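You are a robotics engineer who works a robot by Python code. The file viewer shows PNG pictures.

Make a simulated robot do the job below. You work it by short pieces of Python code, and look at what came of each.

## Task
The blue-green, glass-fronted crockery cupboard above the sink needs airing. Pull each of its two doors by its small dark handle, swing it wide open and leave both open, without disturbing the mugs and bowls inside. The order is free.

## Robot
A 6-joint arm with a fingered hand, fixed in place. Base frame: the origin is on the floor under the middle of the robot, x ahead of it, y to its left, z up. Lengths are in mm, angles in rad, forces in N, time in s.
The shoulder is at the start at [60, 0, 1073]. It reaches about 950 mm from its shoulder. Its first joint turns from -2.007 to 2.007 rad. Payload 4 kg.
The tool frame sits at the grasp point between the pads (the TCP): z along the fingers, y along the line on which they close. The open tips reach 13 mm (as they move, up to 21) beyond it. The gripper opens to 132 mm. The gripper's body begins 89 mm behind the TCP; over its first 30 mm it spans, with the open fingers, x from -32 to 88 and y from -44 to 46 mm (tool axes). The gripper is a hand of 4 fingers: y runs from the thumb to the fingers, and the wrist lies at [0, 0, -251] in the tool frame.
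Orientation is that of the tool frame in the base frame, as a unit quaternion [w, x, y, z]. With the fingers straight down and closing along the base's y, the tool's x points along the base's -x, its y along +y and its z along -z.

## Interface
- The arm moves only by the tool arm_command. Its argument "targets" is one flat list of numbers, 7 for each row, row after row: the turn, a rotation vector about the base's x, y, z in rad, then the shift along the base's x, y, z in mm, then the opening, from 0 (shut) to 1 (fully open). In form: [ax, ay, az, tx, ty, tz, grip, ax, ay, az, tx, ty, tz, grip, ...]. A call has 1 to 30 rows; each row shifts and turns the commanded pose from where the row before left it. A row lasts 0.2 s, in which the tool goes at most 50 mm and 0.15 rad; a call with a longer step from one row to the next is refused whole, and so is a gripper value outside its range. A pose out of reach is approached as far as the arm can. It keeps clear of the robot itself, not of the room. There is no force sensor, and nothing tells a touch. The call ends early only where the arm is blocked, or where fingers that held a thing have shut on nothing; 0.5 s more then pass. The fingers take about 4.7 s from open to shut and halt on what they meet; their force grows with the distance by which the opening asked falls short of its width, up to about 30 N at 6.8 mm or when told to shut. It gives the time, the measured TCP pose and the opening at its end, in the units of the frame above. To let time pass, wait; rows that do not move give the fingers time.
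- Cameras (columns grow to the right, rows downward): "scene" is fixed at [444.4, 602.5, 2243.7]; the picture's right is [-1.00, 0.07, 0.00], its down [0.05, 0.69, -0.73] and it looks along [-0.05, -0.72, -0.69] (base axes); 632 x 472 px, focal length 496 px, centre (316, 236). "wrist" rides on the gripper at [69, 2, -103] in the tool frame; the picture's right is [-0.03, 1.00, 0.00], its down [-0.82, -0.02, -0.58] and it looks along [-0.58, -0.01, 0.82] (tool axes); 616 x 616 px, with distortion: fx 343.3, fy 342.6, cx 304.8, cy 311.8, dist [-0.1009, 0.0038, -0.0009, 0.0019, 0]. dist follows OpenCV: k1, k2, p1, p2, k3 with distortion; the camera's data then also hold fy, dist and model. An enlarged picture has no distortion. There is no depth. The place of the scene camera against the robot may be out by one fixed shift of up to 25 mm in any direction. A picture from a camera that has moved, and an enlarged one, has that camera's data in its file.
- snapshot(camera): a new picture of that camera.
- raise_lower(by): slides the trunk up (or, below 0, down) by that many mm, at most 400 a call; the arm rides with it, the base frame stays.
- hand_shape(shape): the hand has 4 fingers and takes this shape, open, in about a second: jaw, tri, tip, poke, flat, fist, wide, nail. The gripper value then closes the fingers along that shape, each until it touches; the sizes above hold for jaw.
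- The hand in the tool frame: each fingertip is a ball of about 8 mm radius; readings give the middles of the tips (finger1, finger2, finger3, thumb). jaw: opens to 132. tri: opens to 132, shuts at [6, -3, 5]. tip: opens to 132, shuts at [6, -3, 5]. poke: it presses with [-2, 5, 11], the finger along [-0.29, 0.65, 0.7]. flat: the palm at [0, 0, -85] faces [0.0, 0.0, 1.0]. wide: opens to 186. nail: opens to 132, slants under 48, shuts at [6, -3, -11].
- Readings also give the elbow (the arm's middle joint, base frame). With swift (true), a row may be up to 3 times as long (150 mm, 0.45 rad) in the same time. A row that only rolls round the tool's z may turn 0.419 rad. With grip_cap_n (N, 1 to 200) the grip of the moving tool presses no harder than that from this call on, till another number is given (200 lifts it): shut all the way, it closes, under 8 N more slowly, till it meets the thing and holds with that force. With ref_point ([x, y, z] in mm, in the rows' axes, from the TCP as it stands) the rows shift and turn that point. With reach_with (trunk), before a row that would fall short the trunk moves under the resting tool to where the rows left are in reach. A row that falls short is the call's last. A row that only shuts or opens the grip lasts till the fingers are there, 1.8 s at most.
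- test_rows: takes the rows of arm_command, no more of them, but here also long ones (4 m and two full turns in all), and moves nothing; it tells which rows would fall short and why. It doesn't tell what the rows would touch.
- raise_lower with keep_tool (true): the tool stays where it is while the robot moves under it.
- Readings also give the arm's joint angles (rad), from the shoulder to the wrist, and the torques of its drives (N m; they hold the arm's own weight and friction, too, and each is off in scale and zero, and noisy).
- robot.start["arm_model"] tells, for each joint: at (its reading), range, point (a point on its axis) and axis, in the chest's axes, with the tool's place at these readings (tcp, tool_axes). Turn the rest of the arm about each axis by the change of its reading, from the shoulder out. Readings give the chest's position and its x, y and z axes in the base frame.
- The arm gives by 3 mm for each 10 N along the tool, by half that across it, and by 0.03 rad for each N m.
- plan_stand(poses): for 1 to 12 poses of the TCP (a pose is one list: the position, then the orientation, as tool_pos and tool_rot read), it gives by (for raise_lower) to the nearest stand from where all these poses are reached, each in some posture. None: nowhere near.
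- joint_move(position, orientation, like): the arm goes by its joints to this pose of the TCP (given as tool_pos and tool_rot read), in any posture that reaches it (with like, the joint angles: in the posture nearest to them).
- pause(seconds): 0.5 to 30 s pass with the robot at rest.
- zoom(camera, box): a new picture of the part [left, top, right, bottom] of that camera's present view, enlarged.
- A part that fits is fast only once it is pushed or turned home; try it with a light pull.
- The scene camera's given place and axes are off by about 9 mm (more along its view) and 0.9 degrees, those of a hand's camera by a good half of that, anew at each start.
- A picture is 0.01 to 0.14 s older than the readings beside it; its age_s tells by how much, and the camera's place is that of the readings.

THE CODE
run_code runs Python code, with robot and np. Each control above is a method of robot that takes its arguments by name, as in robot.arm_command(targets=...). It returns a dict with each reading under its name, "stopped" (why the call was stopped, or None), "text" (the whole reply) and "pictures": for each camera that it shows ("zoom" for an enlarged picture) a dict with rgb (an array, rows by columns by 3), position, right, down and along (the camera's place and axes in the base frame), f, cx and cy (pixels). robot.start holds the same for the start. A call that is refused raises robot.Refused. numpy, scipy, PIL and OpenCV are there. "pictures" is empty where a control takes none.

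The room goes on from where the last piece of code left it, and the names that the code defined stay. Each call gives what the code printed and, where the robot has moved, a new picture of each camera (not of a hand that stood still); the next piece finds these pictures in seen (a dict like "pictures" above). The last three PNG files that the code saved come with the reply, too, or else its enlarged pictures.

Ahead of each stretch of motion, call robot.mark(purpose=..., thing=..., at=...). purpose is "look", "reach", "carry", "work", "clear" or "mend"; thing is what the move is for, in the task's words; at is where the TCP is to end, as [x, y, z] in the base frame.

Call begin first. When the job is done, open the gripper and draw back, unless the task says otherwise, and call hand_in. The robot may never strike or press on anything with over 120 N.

Request:
begin()

```text
The code runs in /workdir/runs/start0.
clock: 0.0
tool_pos: [437.5, 100.6, 1348.6]
tool_rot: [0.001, 0.0, 1.0, 0.0]
opening: 131.9
shape: jaw
fingertips: [[17.9, 73.9, 4.7], [-17.9, 73.7, 5.0], [-18.4, -73.8, 4.8], [18.0, -74.0, 4.8]]
joint angles: [-0.258, 0.251, 0.0, 0.888, 0.0, 2.002, -1.312]
joint torques: [-0.42, -12.12, -1.44, -5.87, 0.02, 0.24, -0.14]
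elbow: [188.8, 34.7, 1440.5]
trunk travel left (down, up): [-780.0, 210.0]
chest position: [0.6, -0.6, 1074.3]
chest axes: [[1.0, 0.0, 0.0], [0.0, 1.0, 0.0], [0.0, 0.0, 1.0]]
at 0 s; pictures: scene, wrist
```

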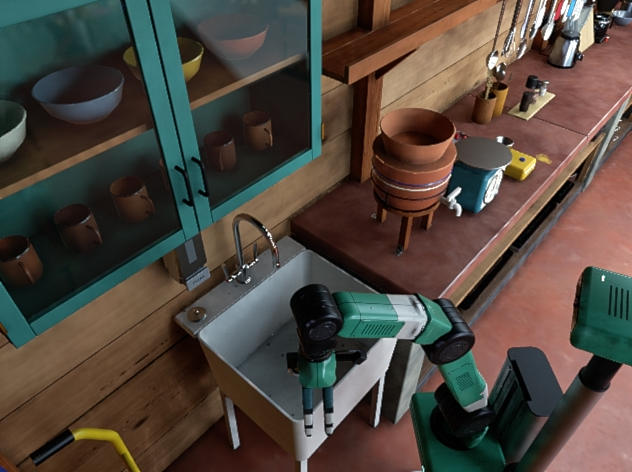

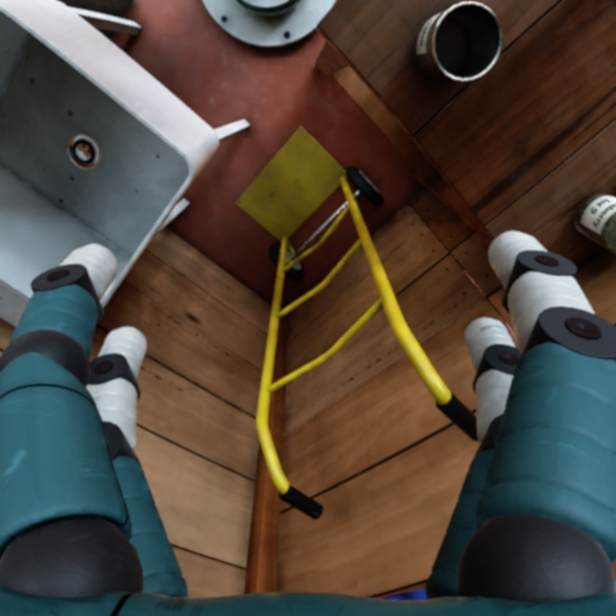

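```python
import json
from PIL import Image
s=robot.start
for k,v in s.items():
    if k not in('pictures','text'): print(k,v)
for c,p in s['pictures'].items():
    print(c,{k:v for k,v in p.items() if k!='rgb'})
Image.fromarray(s['pictures']['scene']['rgb']).resize((1580,1180),Image.LANCZOS).save('s0.png')
z=robot.zoom(camera='scene',box=[140,130,250,240])
p=z['pictures']['zoom'];print({k:v for k,v in p.items() if k!='rgb'},p['rgb'].shape)
Image.fromarray(p['rgb']).save('z1.png')
```

```text
stopped None
clock 0.0
tool_pos [437.5, 100.6, 1348.6]
tool_rot [0.001, 0.0, 1.0, 0.0]
opening 131.9
shape jaw
fingertips [[17.9, 73.9, 4.7], [-17.9, 73.7, 5.0], [-18.4, -73.8, 4.8], [18.0, -74.0, 4.8]]
joint angles [-0.258, 0.251, 0.0, 0.888, 0.0, 2.002, -1.312]
joint torques [-0.42, -12.12, -1.44, -5.87, 0.02, 0.24, -0.14]
elbow [188.8, 34.7, 1440.5]
trunk travel left (down, up) [-780.0, 210.0]
chest position [0.6, -0.6, 1074.3]
chest axes [[1.0, 0.0, 0.0], [0.0, 1.0, 0.0], [0.0, 0.0, 1.0]]
arm_model {'at': [-0.25848, 0.2515, 0.0, 0.8889, 0.0, 2.00119, -1.31231], 'range': [[-1.95477, 1.95477], [-0.31416, 2.70526], [0.0, 0.0], [0.03491, 2.56563], [-2.86234, 2.86234], [-2.00713, 2.00713], [-3.00197, 3.00197]], 'point': [[60.0, 0.0, -100.0], [60.0, 0.0, 0.0], [88.1, 7.4, 113.3], [188.7, 34.0, 368.3], [258.0, 52.4, 442.3], [437.3, 99.8, 527.4], [437.3, 99.8, 457.4]], 'axis': [[0.0, 0.0, -1.0], [-0.2556, 0.9668, 0.0], [0.0, 0.0, 0.0], [-0.2556, 0.9668, 0.0], [0.8786, 0.2323, 0.4173], [-0.2556, 0.9668, 0.0], [0.0, 0.0, -1.0]], 'slides': [False, False, False, False, False, False, False], 'tcp': [437.3, 99.8, 276.1], 'tool_axes': [[-1.0, 0.0, 0.0], [0.0, 1.0, 0.0], [0.0, 0.0, -1.0]]}
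scene {'position': array([ 444.4,  602.5, 2243.7]), 'right': array([-0.9976,  0.0693,  0.    ]), 'down': array([ 0.0476,  0.6858, -0.7262]), 'along': array([-0.0503, -0.7245, -0.6875]), 'f': 495.7, 'cx': 316.0, 'cy': 236.0, 'age_s': 0.018}
wrist {'position': array([ 366.6,  100.7, 1452.6]), 'right': array([ 0.0241,  0.9997, -0.0011]), 'down': array([ 0.8162, -0.019 ,  0.5774]), 'along': array([ 0.5773, -0.0149, -0.8164]), 'f': 343.3, 'cx': 304.8, 'cy': 311.8, 'fy': 342.6, 'dist': array([-0.1009,  0.0038, -0.0009,  0.0019,  0.    ]), 'model': 'radial', 'age_s': 0.017}
{'position': array([ 444.4,  602.5, 2243.7]), 'right': array([-0.9976,  0.0693,  0.    ]), 'down': array([ 0.0476,  0.6858, -0.7262]), 'along': array([-0.0503, -0.7245, -0.6875]), 'f': 2126.9, 'cx': 835.2, 'cy': 454.8, 'age_s': 0.018} (472, 632, 3)
at 0 s; pictures: s0.png, z1.png
```

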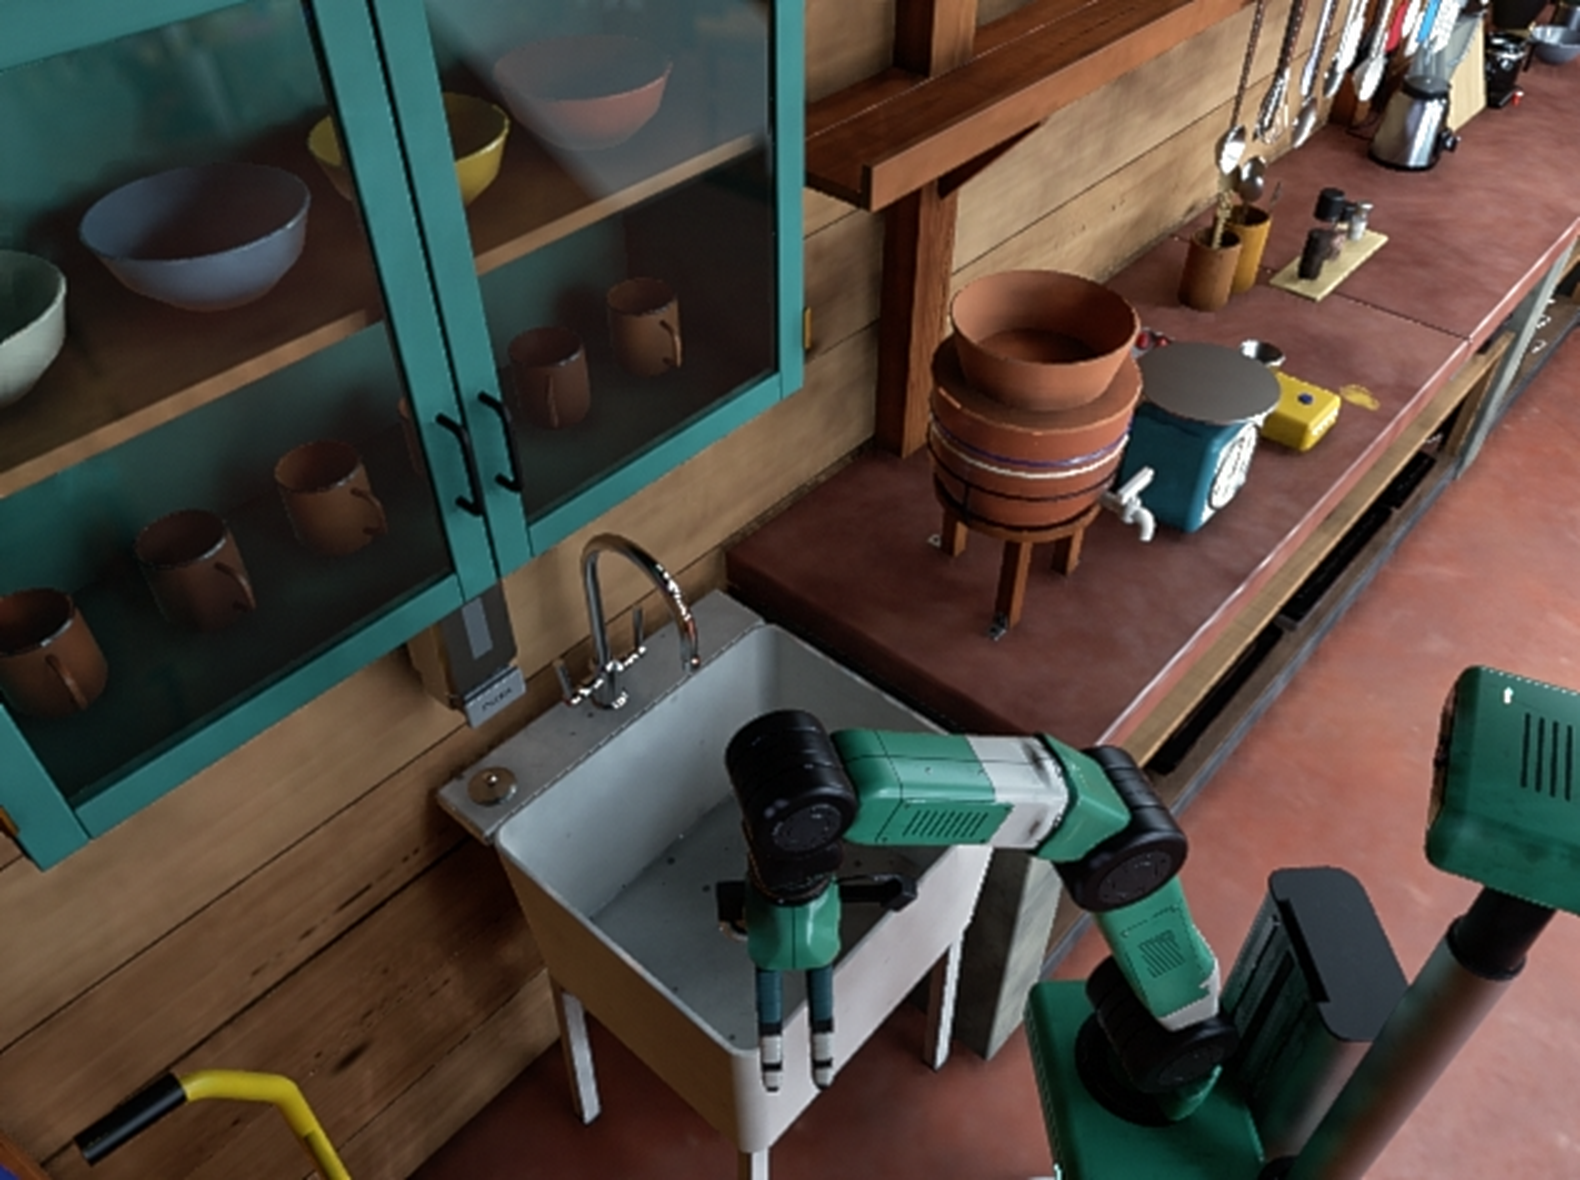

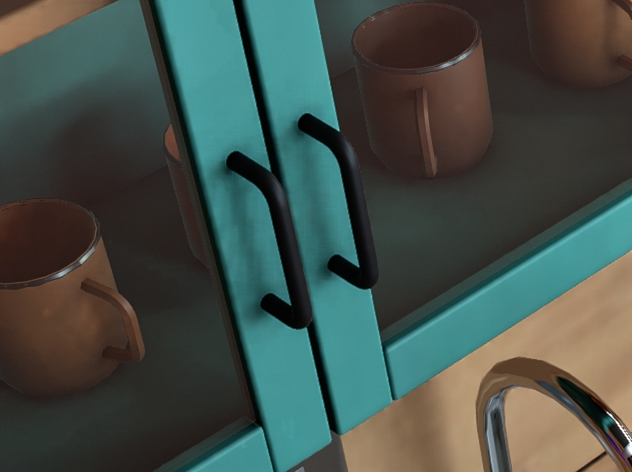

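```python
Z={}
def zm(name,cam,box):
    z=robot.zoom(camera=cam,box=box);p=z['pictures']['zoom'];Z[name]=p
    Image.fromarray(p['rgb']).resize((p['rgb'].shape[1]*2,p['rgb'].shape[0]*2),Image.LANCZOS).save(name+'.png')
    print(name,p['f'],p['cx'],p['cy'],p['rgb'].shape)
    return p
Z['z1']=p
zm('zl','scene',[0,280,106,360])
zm('zr','scene',[260,100,366,180])
zm('zm','scene',[150,150,270,240])
```

```text
zl 2924.4 1864.4 -259.6 (472, 632, 3)
zr 2924.4 333.7 802.4 (472, 632, 3)
zm 2599.5 871.9 451.0 (472, 632, 3)
at 0 s; pictures: zl.png, zr.png, zm.png
```

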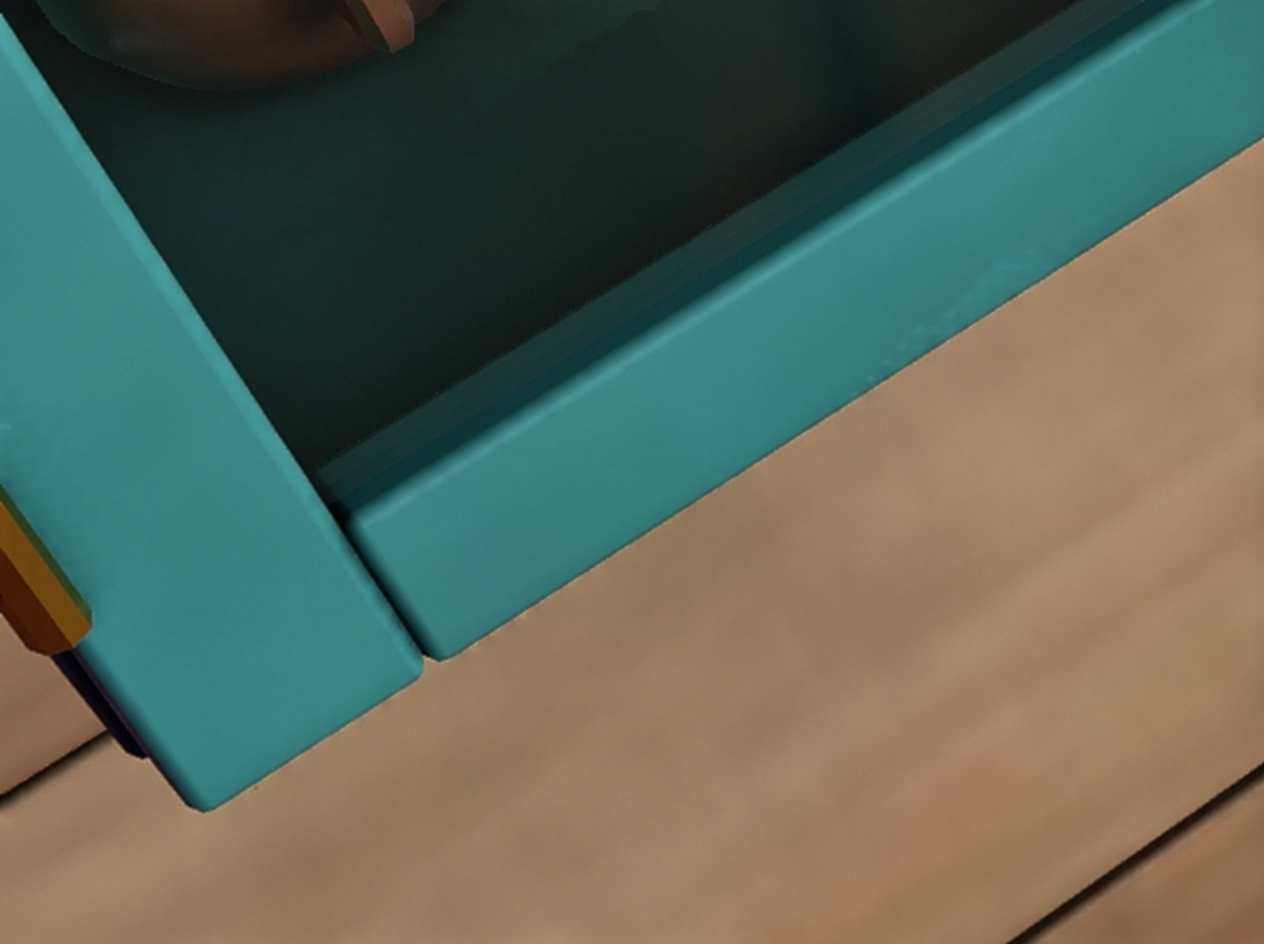

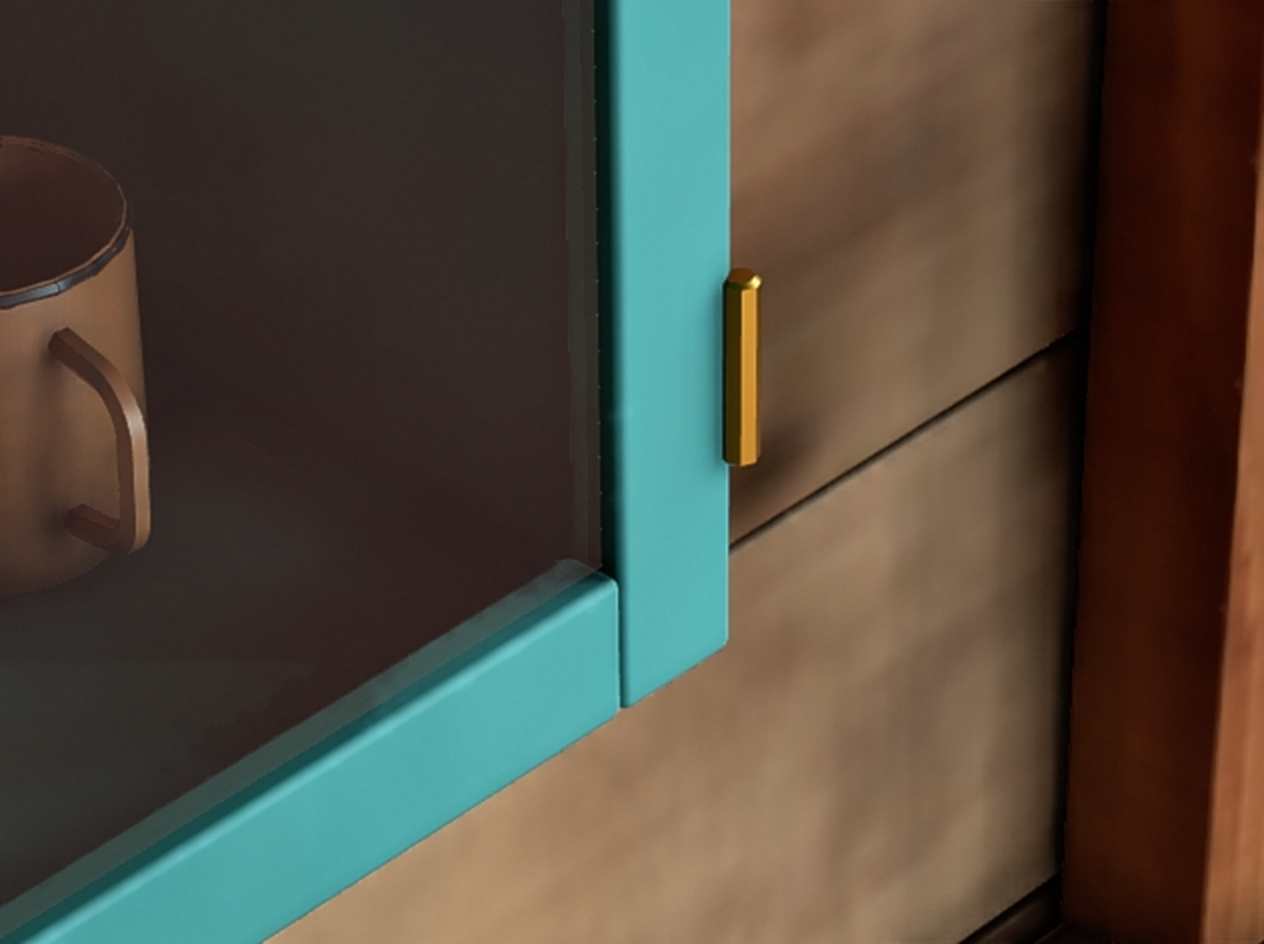

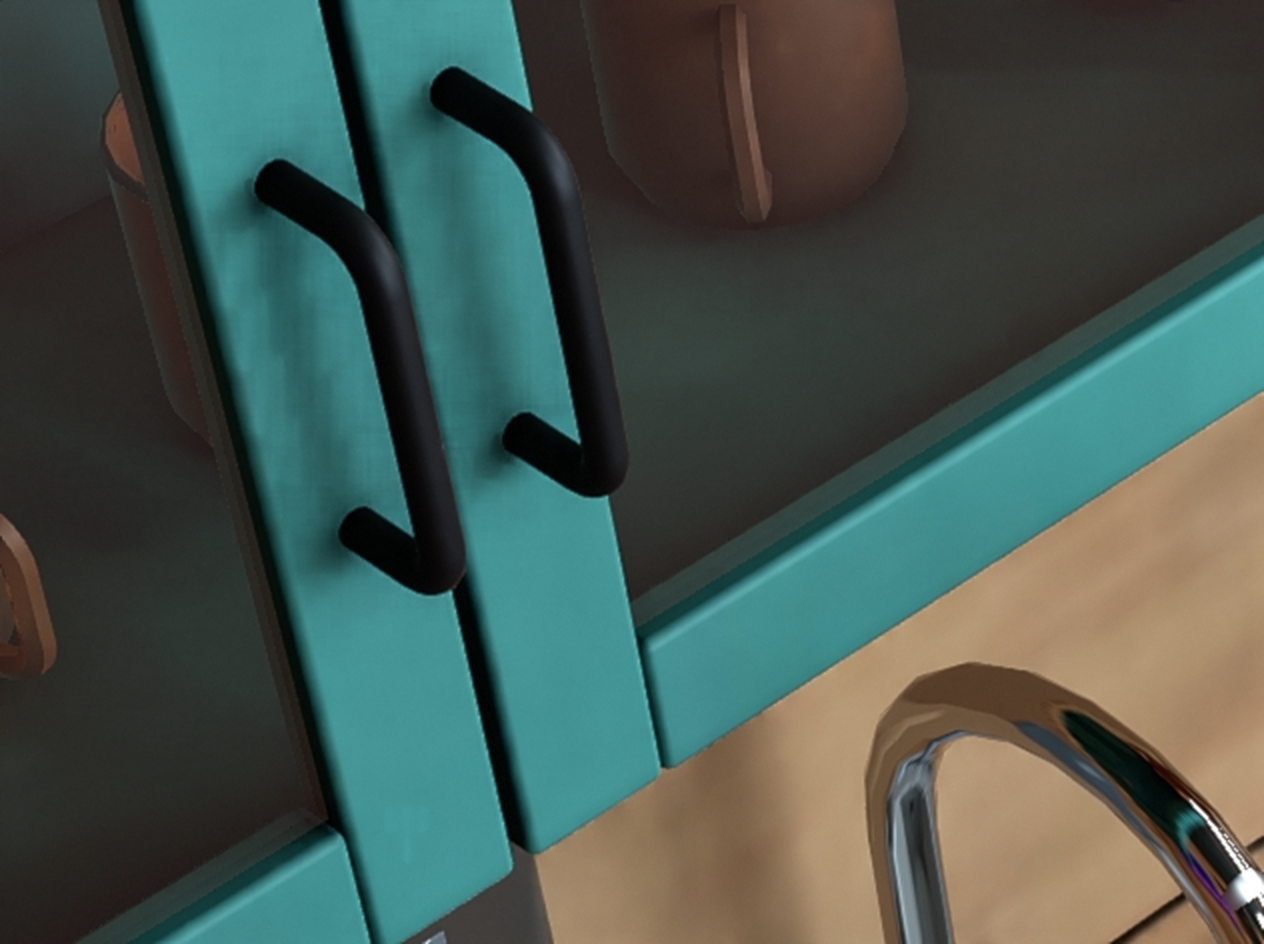

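```python
import cv2
from scipy.spatial.transform import Rotation as R
np.set_printoptions(precision=3,suppress=True,linewidth=150)
def ray(p,u,v):
    if 'dist' in p and p.get('dist') is not None:
        K=np.array([[p['f'],0,p['cx']],[0,p.get('fy',p['f']),p['cy']],[0,0,1.]])
        x,y=cv2.undistortPointsIter(np.array([[[u,v]]],float),K,np.array(p['dist']),None,None,(3,100,1e-9))[0,0]
    else: x,y=(u-p['cx'])/p['f'],(v-p['cy'])/p.get('fy',p['f'])
    d=np.array(p['along'])+x*np.array(p['right'])+y*np.array(p['down'])
    return np.array(p['position'],float),d/np.linalg.norm(d)
def proj(p,X):
    d=np.array(X,float)-p['position'];x,y=d@p['right']/(d@p['along']),d@p['down']/(d@p['along'])
    if p.get('dist') is not None:
        k1,k2,p1,p2,k3=p['dist'];r2=x*x+y*y;s=1+k1*r2+k2*r2*r2+k3*r2**3
        x,y=x*s+2*p1*x*y+p2*(r2+2*x*x),y*s+p1*(r2+2*y*y)+2*p2*x*y
    return np.array([p['cx']+p['f']*x,p['cy']+p.get('fy',p['f'])*y])
def hitz(r,z): o,d=r;return o+d*(z-o[2])/d[2]
def hitp(r,P,n): o,d=r;return o+d*((P-o)@n)/(d@n)
def tri(rs):
    A=sum(np.eye(3)-np.outer(d,d) for o,d in rs);b=sum((np.eye(3)-np.outer(d,d))@o for o,d in rs)
    X=np.linalg.solve(A,b);return X,[np.linalg.norm(np.cross(X-o,d)) for o,d in rs]
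def zr_(n,u,v): return ray(Z[n],(u+.5)/2-.5,(v+.5)/2-.5)
S0=s['pictures']['scene'];W0=s['pictures']['wrist']
F={'BL':zr_('zl',203,813),'BR':zr_('zr',729,643),'ML':zr_('zm',513,870),'MR':zr_('zm',534,855),
 'Lt':zr_('zm',273,179),'Lb':zr_('zm',357,526),'Rt':zr_('zm',448,86),'Rb':zr_('zm',520,431),
 'Lbar':zr_('zm',410,410),'Rbar':zr_('zm',577,320),'HL':zr_('zl',58,632),'HR':zr_('zr',741,456),'HRt':zr_('zr',742,277)}
for h in (1300,1400,1500):
    P={k:hitz(F[k],h) for k in('BL','BR','ML','MR')}
    u=P['BR']-P['BL'];w=np.linalg.norm(u);u/=w;n=np.array([u[1],-u[0],0])
    print(h,P,w,u,n,np.degrees(np.arctan2(n[1],n[0])))
    for k in ('ML','MR','Lt','Lb','Rt','Rb','HL','HR','HRt'):
        X=hitp(F[k],P['BL'],n);print('  ',k,X,(X-P['BL'])@u)
    for k,kk in(('Lbar','Lt'),('Rbar','Rt')):
        X=hitp(F[k],hitp(F[kk],P['BL'],n),u);print('  ',k,X,(X-P['BL'])@n)
# sink corner, trolley grip
print(tri([ray(S0,748/2.5,1055/2.5),ray(W0,193,165)]))
print(tri([ray(S0,85/2.5,1150/2.5),ray(W0,320,512)]))
print('floor',hitz(ray(S0,592/2.5,1118/2.5),0),hitz(ray(W0,186,203),0),hitz(ray(W0,248,123),0))
```

```text
1300 {'BL': array([1066.271,  -72.63 , 1300.   ]), 'BR': array([ 330.507, -787.435, 1300.   ]), 'ML': array([ 700.952, -427.201, 1300.   ]), 'MR': array([ 695.966, -432.724, 1300.   ])} 1025.8139966428084 [-0.717 -0.697  0.   ] [-0.697  0.717  0.   ] 134.1721948884782
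   ML [ 701.021 -427.476 1299.748] 509.23734842727833
   MR [ 695.9   -432.451 1300.249] 516.3769121453277
   Lt [ 716.801 -412.145 1534.951] 487.2354621285754
   Lb [ 716.444 -412.492 1430.701] 487.73384859561855
   Rt [ 680.433 -447.477 1534.905] 537.9408933712964
   Rb [ 680.207 -447.697 1430.708] 538.2563918668391
   HL [1067.466  -71.469 1359.687] -1.6664841629171112
   HR [ 327.362 -790.49  1359.606] 1030.1984781231781
   HRt [ 327.595 -790.264 1416.036] 1029.8736083746837
   Lbar [ 690.592 -385.166 1486.716] 37.61332888850664
   Rbar [ 655.497 -421.81  1483.664] 35.78557455799176
1400 {'BL': array([1000.373,   -1.09 , 1400.   ]), 'BR': array([ 342.575, -640.15 , 1400.   ]), 'ML': array([ 673.766, -318.088, 1400.   ]), 'MR': array([ 669.309, -323.026, 1400.   ])} 917.1127148114207 [-0.717 -0.697  0.   ] [-0.697  0.717  0.   ] 134.1721948884782
   ML [ 673.828 -318.334 1399.775] 455.2755651881897
   MR [ 669.249 -322.781 1400.223] 461.65857876127257
   Lt [ 687.936 -304.627 1610.054] 435.60512811050035
   Lb [ 687.617 -304.937 1516.851] 436.05070261748807
   Rt [ 655.422 -336.215 1610.013] 480.937513762173
   Rb [ 655.219 -336.412 1516.857] 481.2195801823167
   HL [1001.442   -0.052 1453.362] -1.4898937037756301
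   HR [ 339.764 -642.881 1453.29 ] 921.0325908578205
   HRt [ 339.972 -642.679 1503.74 ] 920.7421462177817
   Lbar [ 664.504 -280.507 1566.93 ] 33.627599431209966
   Rbar [ 633.128 -313.268 1564.202] 31.99352469490064
1500 {'BL': array([ 934.476,   70.451, 1500.   ]), 'BR': array([ 354.644, -492.864, 1500.   ]), 'ML': array([ 646.581, -208.975, 1500.   ]), 'MR': array([ 642.651, -213.327, 1500.   ])} 808.4114329800325 [-0.717 -0.697  0.   ] [-0.697  0.717  0.   ] 134.1721948884782
   ML [ 646.635 -209.191 1499.801] 401.3137819491012
   MR [ 642.599 -213.112 1500.196] 406.94024537721754
   Lt [ 659.071 -197.109 1685.157] 383.9747940924252
   Lb [ 658.789 -197.383 1603.001] 384.3675566393574
   Rt [ 630.41  -224.953 1685.121] 423.93413415304985
   Rb [ 630.232 -225.127 1603.007] 424.1827684977941
   HL [ 935.418   71.366 1547.037] -1.313303244634231
   HR [ 352.166 -495.272 1546.974] 811.8667035924632
   HRt [ 352.35  -495.093 1591.444] 811.6106840608797
   Lbar [ 638.416 -175.849 1647.145] 29.641869973913558
   Rbar [ 610.759 -204.726 1644.74 ] 28.201474831809357
(array([456.288, -52.029, 934.472]), [np.float64(16.217577630903985), np.float64(16.217577630904128)])
(array([1017.637,  116.241, 1167.563]), [np.float64(4.9131312559234255), np.float64(4.913131255923256)])
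floor [ 735.571 -395.392    0.   ] [ 805.613 -425.504    0.   ] [ 502.654 -122.636    0.   ]
at 0 s; pictures: none, as the robot has not moved
```

```python
p=zm('zin','scene',[190,40,350,160])
im=(255*(p['rgb']/255.)**0.5).astype(np.uint8);Image.fromarray(im).resize((1264,944),Image.LANCZOS).save('zin.png')
zm('zw','wrist',[120,90,440,410])
zm('zh','scene',[240,330,400,450])
```

```text
zin 1949.6 496.9 770.9 (472, 632, 3)
zw 611.4 360.2 431.8 (616, 616, 3)
zh 1949.6 300.3 -369.7 (472, 632, 3)
at 0 s; pictures: zin.png, zw.png, zh.png
```

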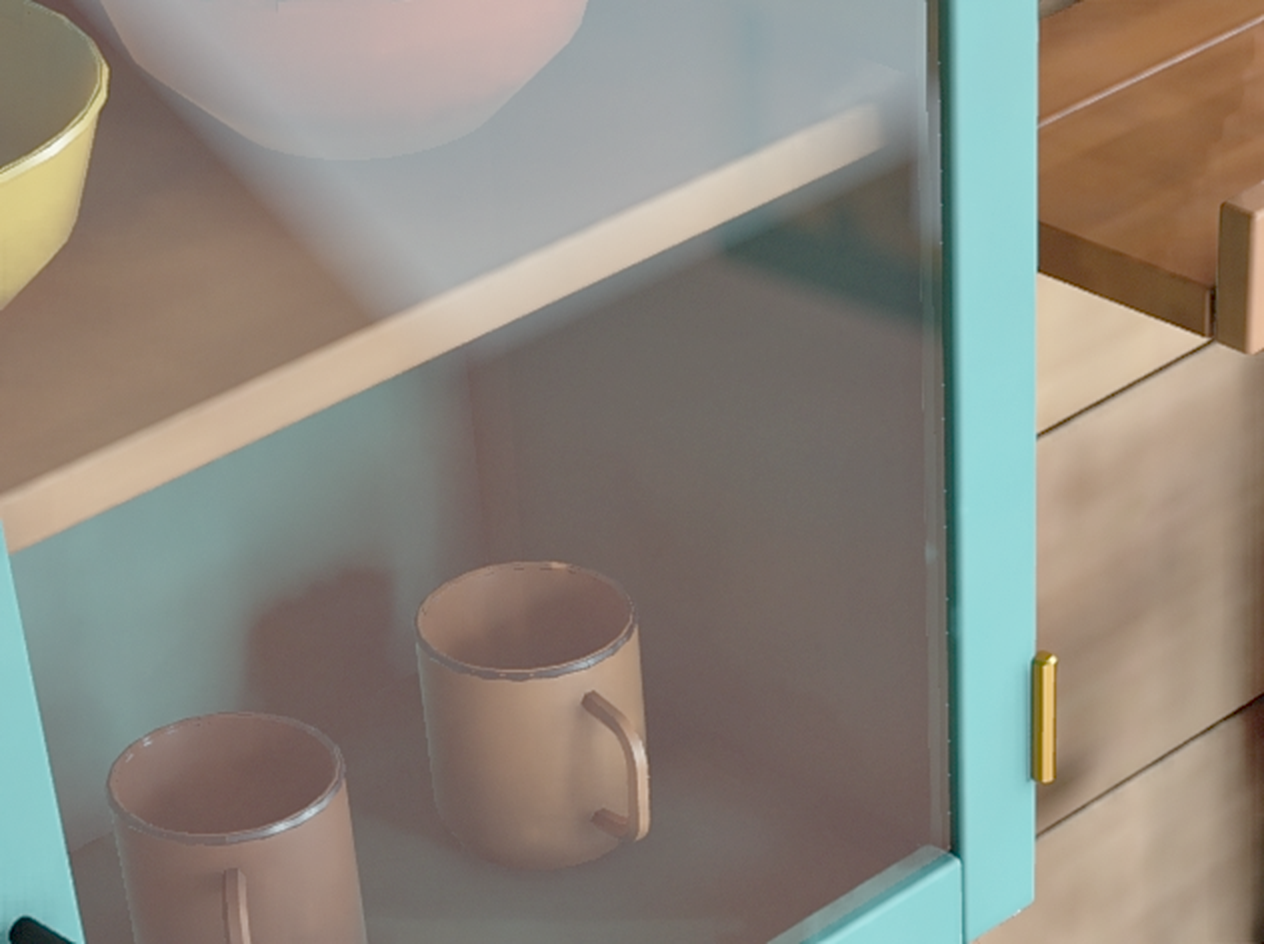

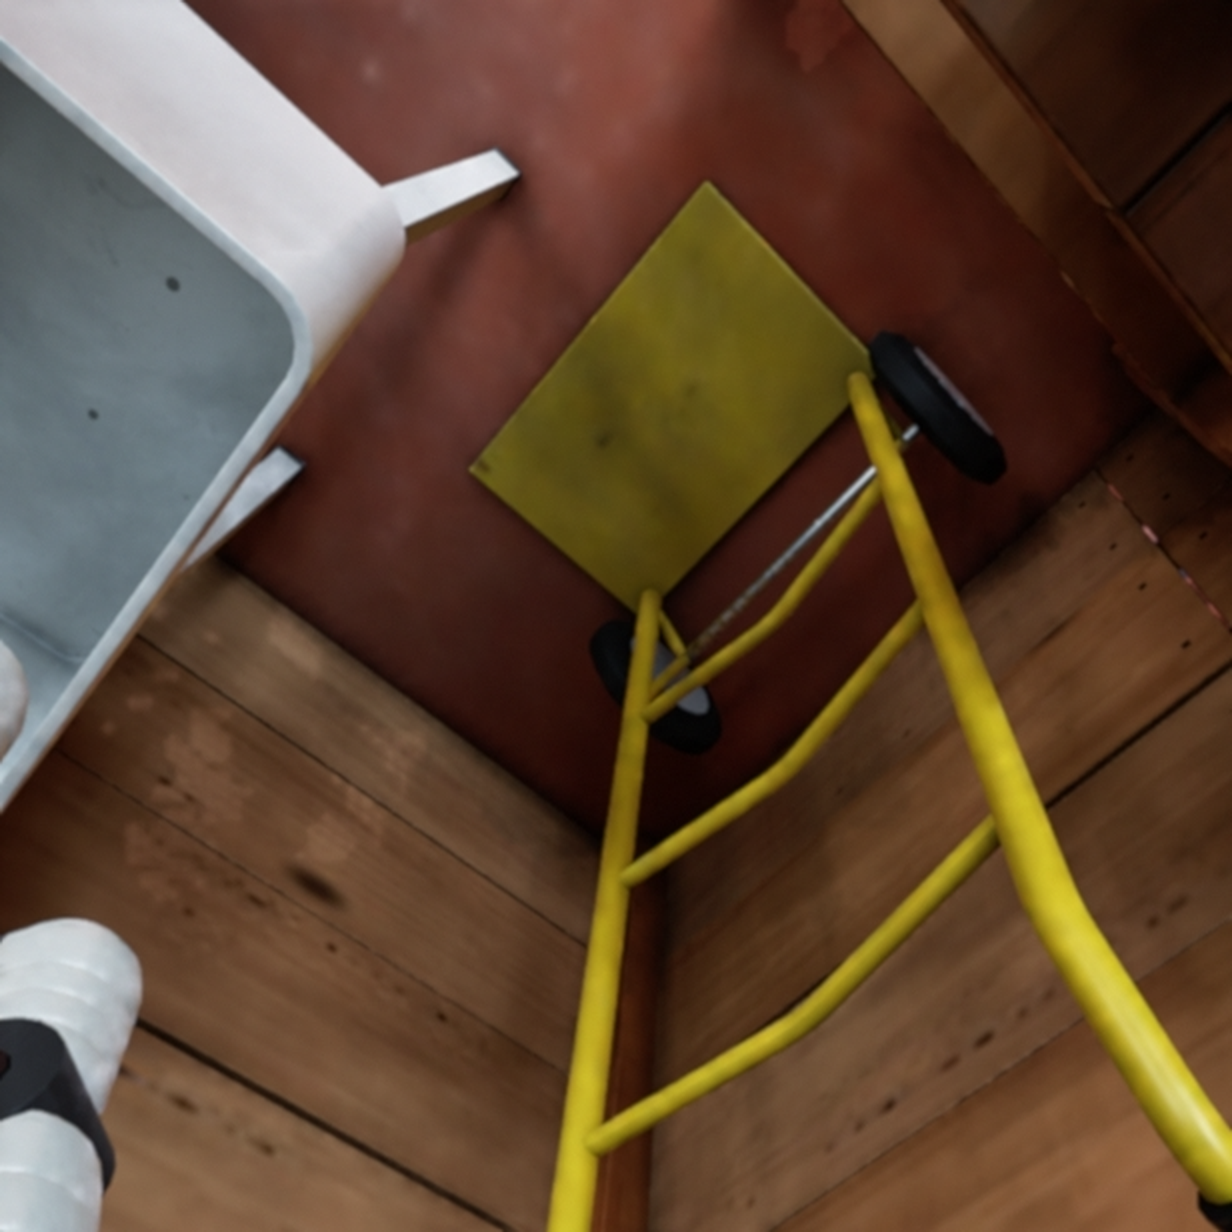

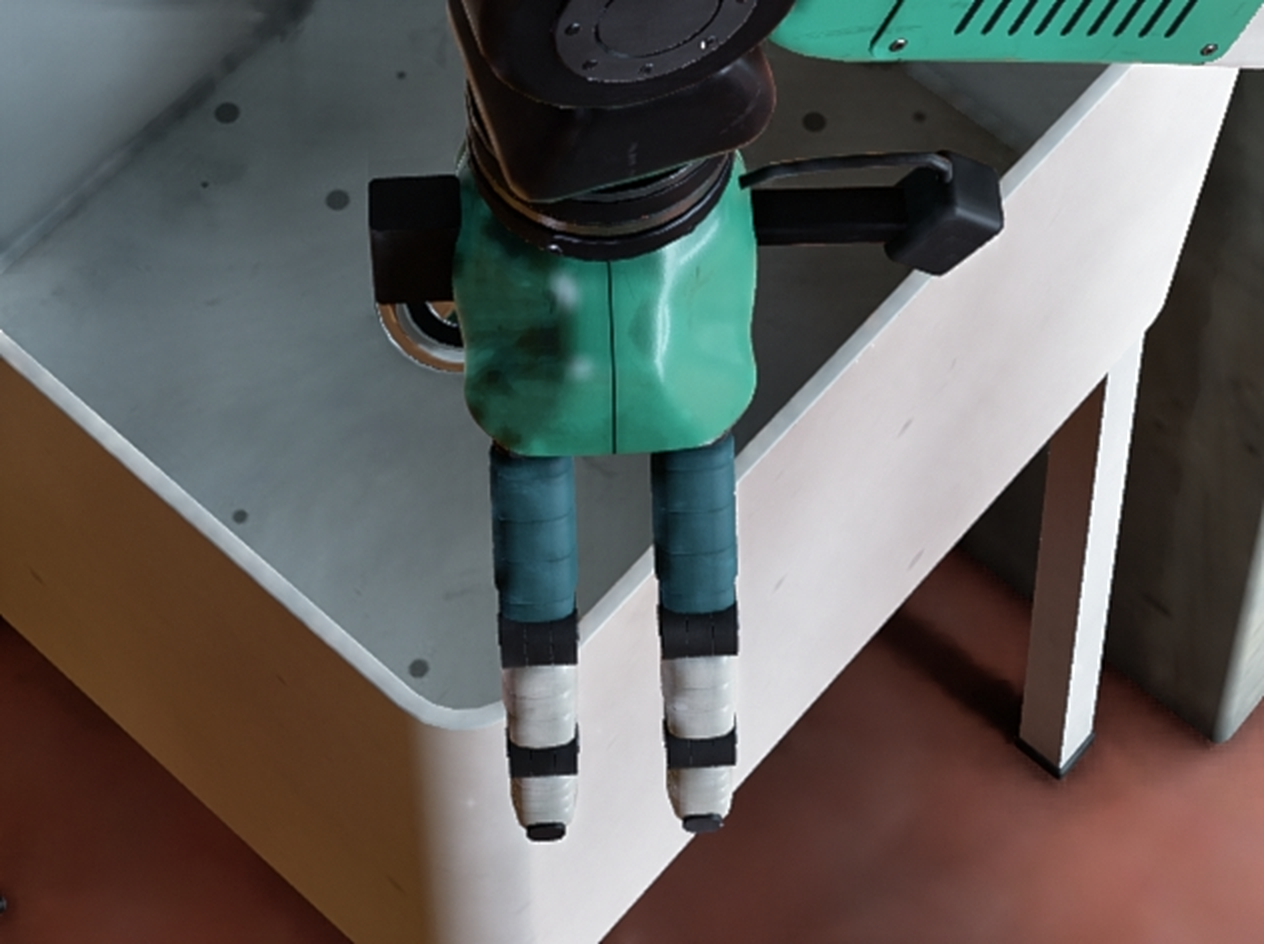

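```python
n0=np.array([-0.697,0.717,0]);n0/=np.linalg.norm(n0);u0=np.array([-n0[1],n0[0],0])
a,b=hitz(zr_('zw',220,556),0),hitz(zr_('zw',600,842),0);print('back wall',a,b,a@n0,b@n0,np.degrees(np.arctan2(*(b-a)[1::-1])))
c,d=hitz(zr_('zw',1150,415),0),hitz(zr_('zw',790,765),0);print('side wall',c,d,c@u0,d@u0)
print('scene floor line',hitz(ray(S0,415/2.5,1165/2.5),0)@n0,hitz(ray(S0,560/2.5,1040/2.5),0)@n0)
for h in (1350,1400,1450,1500):
    BR=hitz(F['BR'],h);X=hitp(zr_('zin',478,480),BR-u0*18,u0);print(h,'front',BR@n0,'back',X@n0,X)
print('tips', proj(Z['zh'],[437.5-18,100.6+74,1348.6-13])*2,proj(Z['zh'],[437.5+18,100.6+74,1348.6-13])*2)
M=s['arm_model'];q0=np.array(M['at']);PT=np.array(M['point']);AX=np.array(M['axis']);RG=np.array(M['range'])
def fk(q,cz=1074.3):
    Rm=np.eye(3);t=np.zeros(3);pts=[]
    for i in range(7):
        pts.append(Rm@PT[i]+t+[0,0,cz])
        if i==2: continue
        Ri=R.from_rotvec(AX[i]/np.linalg.norm(AX[i])*(q[i]-q0[i])).as_matrix()
        t=t+Rm@(PT[i]-Ri@PT[i]);Rm=Rm@Ri
    return Rm@np.array(M['tcp'])+t+[0,0,cz],Rm@np.array(M['tool_axes']).T,np.array(pts)
e=PT[3]-PT[1];f_=PT[5]-PT[3];L1=np.linalg.norm(e);L2=np.linalg.norm(f_)
a1=np.arctan2(np.hypot(*e[:2]),e[2]);a2=np.arctan2(np.hypot(*f_[:2]),f_[2]);LT=251.3
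def ik(P,Rm,cz):
    W=np.array(P)-LT*Rm[:,2]-[60,0,cz];out=[]
    for back in (0,1):
        b=np.arctan2(W[1],W[0]);r=np.hypot(*W[:2])
        if back: b=(b+2*np.pi)%(2*np.pi)-np.pi;r=-r
        D=np.linalg.norm(W);c=(D*D-L1*L1-L2*L2)/(2*L1*L2)
        if abs(c)>1: continue
        be=np.arccos(c);A=np.arctan2(r,W[2])-np.arctan2(L2*np.sin(be),L1+L2*np.cos(be))
        q2=A-a1+q0[1];q4=be-(a2-a1)+q0[3];ph=q2+q4
        fz=np.array([np.sin(ph)*np.cos(b),np.sin(ph)*np.sin(b),np.cos(ph)]);fy=np.array([-np.sin(b),np.cos(b),0]);fx=np.cross(fy,fz)
        Q=np.array([fx,fy,fz])@Rm
        for sg in (1,-1):
            q6=sg*np.arccos(np.clip(Q[2,2],-1,1));q5=np.arctan2(sg*Q[1,2],sg*Q[0,2]);q7=np.arctan2(sg*Q[2,1],-sg*Q[2,0])-np.pi/2
            q7=(q7+np.pi)%(2*np.pi)-np.pi
            out.append(np.array([-b,q2,0,q4,q5,q6,q7]))
    return out
def margin(q): return np.delete(np.minimum(q-RG[:,0],RG[:,1]-q),2).min()
P_,R_,_=fk(q0);print(ik(P_,R_,1074.3))
qq=np.array([.5,.3,0,1.5,1.,-.8,.4]);P_,R_,_=fk(qq);print(ik(P_,R_,1074.3))
```

```text
back wall [ 913.196 -533.297    0.   ] [1350.839  -98.547   -0.   ] -1018.9234905109204 -1012.2444263691272 44.81001200130409
side wall [770.38  584.814   0.   ] [1229.006  173.279    0.   ] -960.0270846196711 -1002.0241540860947
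scene floor line -966.5103617236022 -953.8273507476923
1350 front -746.3962948099514 back -1045.4710699358002 [ 557.913 -915.693 1436.121]
1400 front -697.7978708523799 back -978.9364201912442 [ 551.446 -829.19  1482.136]
1450 front -649.1994468948084 back -912.4017704466881 [ 544.978 -742.686 1528.15 ]
1500 front -600.6010229372368 back -845.8671207021321 [ 538.51  -656.182 1574.164]
tips [580.54  781.059] [430.535 791.163]
[array([-0.259,  0.251,  0.   ,  0.889,  0.   ,  2.001, -1.312]), array([-0.259,  0.251,  0.   ,  0.889, -3.142, -2.001,  1.829]), array([ 2.883, -1.023,  0.   ,  0.889,  3.142,  3.008, -1.312]), array([ 2.883, -1.023,  0.   ,  0.889, -0.   , -3.008,  1.829])]
[array([ 0.5  ,  0.3  ,  0.   ,  1.5  , -2.141,  0.8  , -2.742]), array([ 0.5,  0.3,  0. ,  1.5,  1. , -0.8,  0.4]), array([-2.642, -1.581,  0.   ,  1.5  ,  2.461,  1.287,  1.449]), array([-2.642, -1.581,  0.   ,  1.5  , -0.68 , -1.287, -1.693])]
at 0 s; pictures: none, as the robot has not moved
```

```python
def Rtool(yaw,pitch=0,camup=False):
    y,p=np.radians(yaw),np.radians(pitch)
    z=np.array([np.cos(y)*np.cos(p),np.sin(y)*np.cos(p),np.sin(p)]);yy=np.array([-np.sin(y),np.cos(y),0])
    if camup: yy=-yy
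    return np.array([np.cross(yy,z),yy,z]).T
G=dict(HL=np.array([975,0.]),HR=np.array([315,-643.]),w=459,s=437,off=32,zh=1563,zb=1400,yaw=-45.8)
def dv(a): return np.array([np.cos(np.radians(a)),np.sin(np.radians(a))])
def door(side,th):
    sg=-1 if side=='L' else 1
    yin=G['yaw']+sg*th;n=-dv(yin);u=dv(yin+sg*90);H=G['H'+side]
    return H,u,n,yin,np.r_[H+u*G['s']+n*G['off'],G['zh']]
def ddoor(side,th,X):
    H,u,n,_,_=door(side,th);d=X[:,:2]-H;a=d@u;b=d@n;z=X[:,2]
    return np.sqrt(np.maximum(0,np.maximum(-a,a-G['w']))**2+np.maximum(0,np.maximum(b,-22-b))**2+np.maximum(0,G['zb']-z)**2)
def armclear(q,cz,doors):
    P,Rm,pts=fk(q,cz);t=np.linspace(0,1,10)[:,None]
    segs=[(pts[1],pts[3],60),(pts[3],pts[4],60),(pts[4],pts[5],55),(pts[5],P-100*Rm[:,2],48)]
    return min(ddoor(sd,th,a+(b-a)*t).min()-r for a,b,r in segs for sd,th in doors)
def fmap(side,cz,pitch,rels=range(-70,121,10),ths=range(0,111,10)):
    print(side,'cz',cz,'pitch',pitch,'rel>0: from the free edge');print('    '+''.join('%4d'%r for r in rels))
    sg=-1 if side=='L' else 1
    for th in ths:
        H,u,n,yin,B=door(side,th);row=''
        for rel in rels:
            qs=[q for q in ik(B,Rtool(yin-sg*rel,pitch),cz) if margin(q)>0.01]
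            row+='%4d'%max(armclear(q,cz,[(side,th)]) for q in qs) if qs else '   .'
        print('%4d'%th+row)
fmap('L',1284,0);fmap('L',1284,15)
for cz in (1284,1074,950): fmap('R',cz,0)
fmap('R',1074,20)
```

```text
L cz 1284 pitch 0 rel>0: from the free edge
     -70 -60 -50 -40 -30 -20 -10   0  10  20  30  40  50  60  70  80  90 100 110 120
   0   .   .  48  60  70  78  82  84  82  78  73  68  62  56  49  43  36   .   .   .
  10   .   .  48  60  70  78  82  84  82  78  73  68  62  56  49  43  36  29  23  16
  20   .   .   .   .  70  78  82  84  82  78  73  68  62  56  49  43  36  29  23  16
  30   .   .   .   .   .  78  82  84  82  78  73  68  62  56  49  43  36  29  23  16
  40   .   .   .   .   .   .   .  84  82  78  73  68  62  56  49  43  36  29  23  16
  50   .   .   .   .   .   .   .   .   .  78  73  68  62  56  49  43  36  29  23  16
  60   .   .   .   .   .   .   .   .   .   .   .  68  62  56  49  43  36  29  24  16
  70   .   .   .   .   .   .   .   .   .   .   .   .  62  56  49  43  36  29  24  16
  80   .   .   .   .   .   .   .   .   .   .   .   .   .   .   .  43  36  29  24  16
  90   .   .   .   .   .   .   .   .   .   .   .   .   .   .   .   .   .   .  23  16
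 100   .   .   .   .   .   .   .   .   .   .   .   .   .   .   .   .   .   .   .   .
 110   .   .   .   .   .   .   .   .   .   .   .   .   .   .   .   .   .   .   .   .
L cz 1284 pitch 15 rel>0: from the free edge
     -70 -60 -50 -40 -30 -20 -10   0  10  20  30  40  50  60  70  80  90 100 110 120
   0   .  32  46  58  67  74  79  80  79  75  70  65  59  53  46  39  33  26   .   .
  10   .   .  46  58  67  74  79  80  79  75  70  65  59  53  46  39  33  26  20  13
  20   .   .   .   .  67  74  79  80  79  75  70  65  59  53  46  39  33  26  20  13
  30   .   .   .   .   .   .  79  80  79  75  70  65  59  53  46  39  33  26  20  13
  40   .   .   .   .   .   .   .   .  79  75  70  65  59  53  46  39  33  26  20  13
  50   .   .   .   .   .   .   .   .   .   .  70  65  59  53  46  39  33  26  20  13
  60   .   .   .   .   .   .   .   .   .   .   .  65  59  53  46  39  33  26  20  13
  70   .   .   .   .   .   .   .   .   .   .   .   .  59  53  46  39  33  26  20  13
  80   .   .   .   .   .   .   .   .   .   .   .   .   .   .  46  39  33  26  20  13
  90   .   .   .   .   .   .   .   .   .   .   .   .   .   .   .   .   .  26  20  13
 100   .   .   .   .   .   .   .   .   .   .   .   .   .   .   .   .   .   .   .   .
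 110   .   .   .   .   .   .   .   .   .   .   .   .   .   .   .   .   .   .   .   .
R cz 1284 pitch 0 rel>0: from the free edge
     -70 -60 -50 -40 -30 -20 -10   0  10  20  30  40  50  60  70  80  90 100 110 120
   0  18  33  48  60  70  77  82  84  82  78  73  68  62  56   .   .   .   .   .   .
  10  18  33  48  60  70  77  82  84  82  78  73  68  62  56  49  43   .   .   .   .
  20  18  33  48  60  70  77  82  83  82  78  73  68  62  56  49  43  36   .   .   .
  30   .  33  48  60  70  77  82   .   .   .   .   .  62  56  49  43  36   .   .   .
  40   .   .   .  60  70  77  82   .   .   .   .   .   .   .  49  43  36  29   .   .
  50   .   .   .   .   .   .  82  84   .   .   .   .   .   .   .   .   .  29  24   .
  60   .   .   .   .   .   .   .   .   .   .   .   .   .   .   .   .   .   .   .   .
  70   .   .   .   .   .   .   .   .   .   .   .   .   .   .   .   .   .   .   .   .
  80   .   .   .   .   .   .   .   .   .   .   .   .   .   .   .   .   .   .   .   .
  90   .   .   .   .   .   .   .   .   .   .   .   .   .   .   .   .   .   .   .   .
 100   .   .   .   .   .   .   .   .   .   .   .   .   .   .   .   .   .   .   .   .
 110   .   .   .   .   .   .   .   .   .   .   .   .   .   .   .   .   .   .   .   .
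R cz 1074 pitch 0 rel>0: from the free edge
     -70 -60 -50 -40 -30 -20 -10   0  10  20  30  40  50  60  70  80  90 100 110 120
   0   .  34  48  60  70  78  82  84  82  78  73   .   .   .   .   .   .   .   .   .
  10   .  34  48  60  70  77  82  84  82  78  73  68  62   .   .   .   .   .   .   .
  20  18  34  48  60  70  77  82  84  82  78  73  68  62  56  49  43   .   .   .   .
  30   .  34  48  60  70  77  82   .   .   .   .   .  62  56  49  43  36   .   .   .
  40   .   .   .  60  70  77  82   .   .   .   .   .   .   .  49  43  36  29   .   .
  50   .   .   .   .   .   .   .  83   .   .   .   .   .   .   .   .   .  29  24   .
  60   .   .   .   .   .   .   .   .   .   .   .   .   .   .   .   .   .   .   .   .
  70   .   .   .   .   .   .   .   .   .   .   .   .   .   .   .   .   .   .   .   .
  80   .   .   .   .   .   .   .   .   .   .   .   .   .   .   .   .   .   .   .   .
  90   .   .   .   .   .   .   .   .   .   .   .   .   .   .   .   .   .   .   .   .
 100   .   .   .   .   .   .   .   .   .   .   .   .   .   .   .   .   .   .   .   .
 110   .   .   .   .   .   .   .   .   .   .   .   .   .   .   .   .   .   .   .   .
R cz 950 pitch 0 rel>0: from the free edge
     -70 -60 -50 -40 -30 -20 -10   0  10  20  30  40  50  60  70  80  90 100 110 120
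   0   .   .   .   .   .   .   .   .   .   .   .   .   .   .   .   .   .   .   .   .
  10   .   .   .   .   .  78  82  84  82   .   .   .   .   .   .   .   .   .   .   .
  20   .   .   .   .  70  78  82  83  82  78  73  68   .   .   .   .   .   .   .   .
  30   .   .   .   .  70  77  82  84  82  78  73  68  62  56   .   .   .   .   .   .
  40   .   .   .   .  70  77  82  84  82   .   .   .  62  56  49  43  36   .   .   .
  50   .   .   .   .   .  77  82  83  82  78   .   .   .   .   .  43  36  29  24  16
  60   .   .   .   .   .   .   .   .   .   .   .   .   .   .   .   .   .   .  24  16
  70   .   .   .   .   .   .   .   .   .   .   .   .   .   .   .   .   .   .   .   .
  80   .   .   .   .   .   .   .   .   .   .   .   .   .   .   .   .   .   .   .   .
  90   .   .   .   .   .   .   .   .   .   .   .   .   .   .   .   .   .   .   .   .
 100   .   .   .   .   .   .   .   .   .   .   .   .   .   .   .   .   .   .   .   .
 110   .   .   .   .   .   .   .   .   .   .   .   .   .   .   .   .   .   .   .   .
R cz 1074 pitch 20 rel>0: from the free edge
     -70 -60 -50 -40 -30 -20 -10   0  10  20  30  40  50  60  70  80  90 100 110 120
   0  16  30  44  55  65  72  76  78  76  72  68  62   .   .   .   .   .   .   .   .
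  10  16  30  44  55  65  72  76  77  76  72  68  62  57  50  44   .   .   .   .   .
  20  16  30  44  55  65  72  76  77  76  72  68  62  57  50  44  37  30  24   .   .
  30   .  30  44  55  65  72   .   .   .   .   .   .  57  50  44  37  30  24   .   .
  40   .   .   .  55  65  72  76   .   .   .   .   .   .   .   .  37  30  24   .   .
  50   .   .   .   .   .   .  76  77   .   .   .   .   .   .   .   .   .   .  18   .
  60   .   .   .   .   .   .   .   .   .   .   .   .   .   .   .   .   .   .   .   .
  70   .   .   .   .   .   .   .   .   .   .   .   .   .   .   .   .   .   .   .   .
  80   .   .   .   .   .   .   .   .   .   .   .   .   .   .   .   .   .   .   .   .
  90   .   .   .   .   .   .   .   .   .   .   .   .   .   .   .   .   .   .   .   .
 100   .   .   .   .   .   .   .   .   .   .   .   .   .   .   .   .   .   .   .   .
 110   .   .   .   .   .   .   .   .   .   .   .   .   .   .   .   .   .   .   .   .
at 0 s; pictures: none, as the robot has not moved
```

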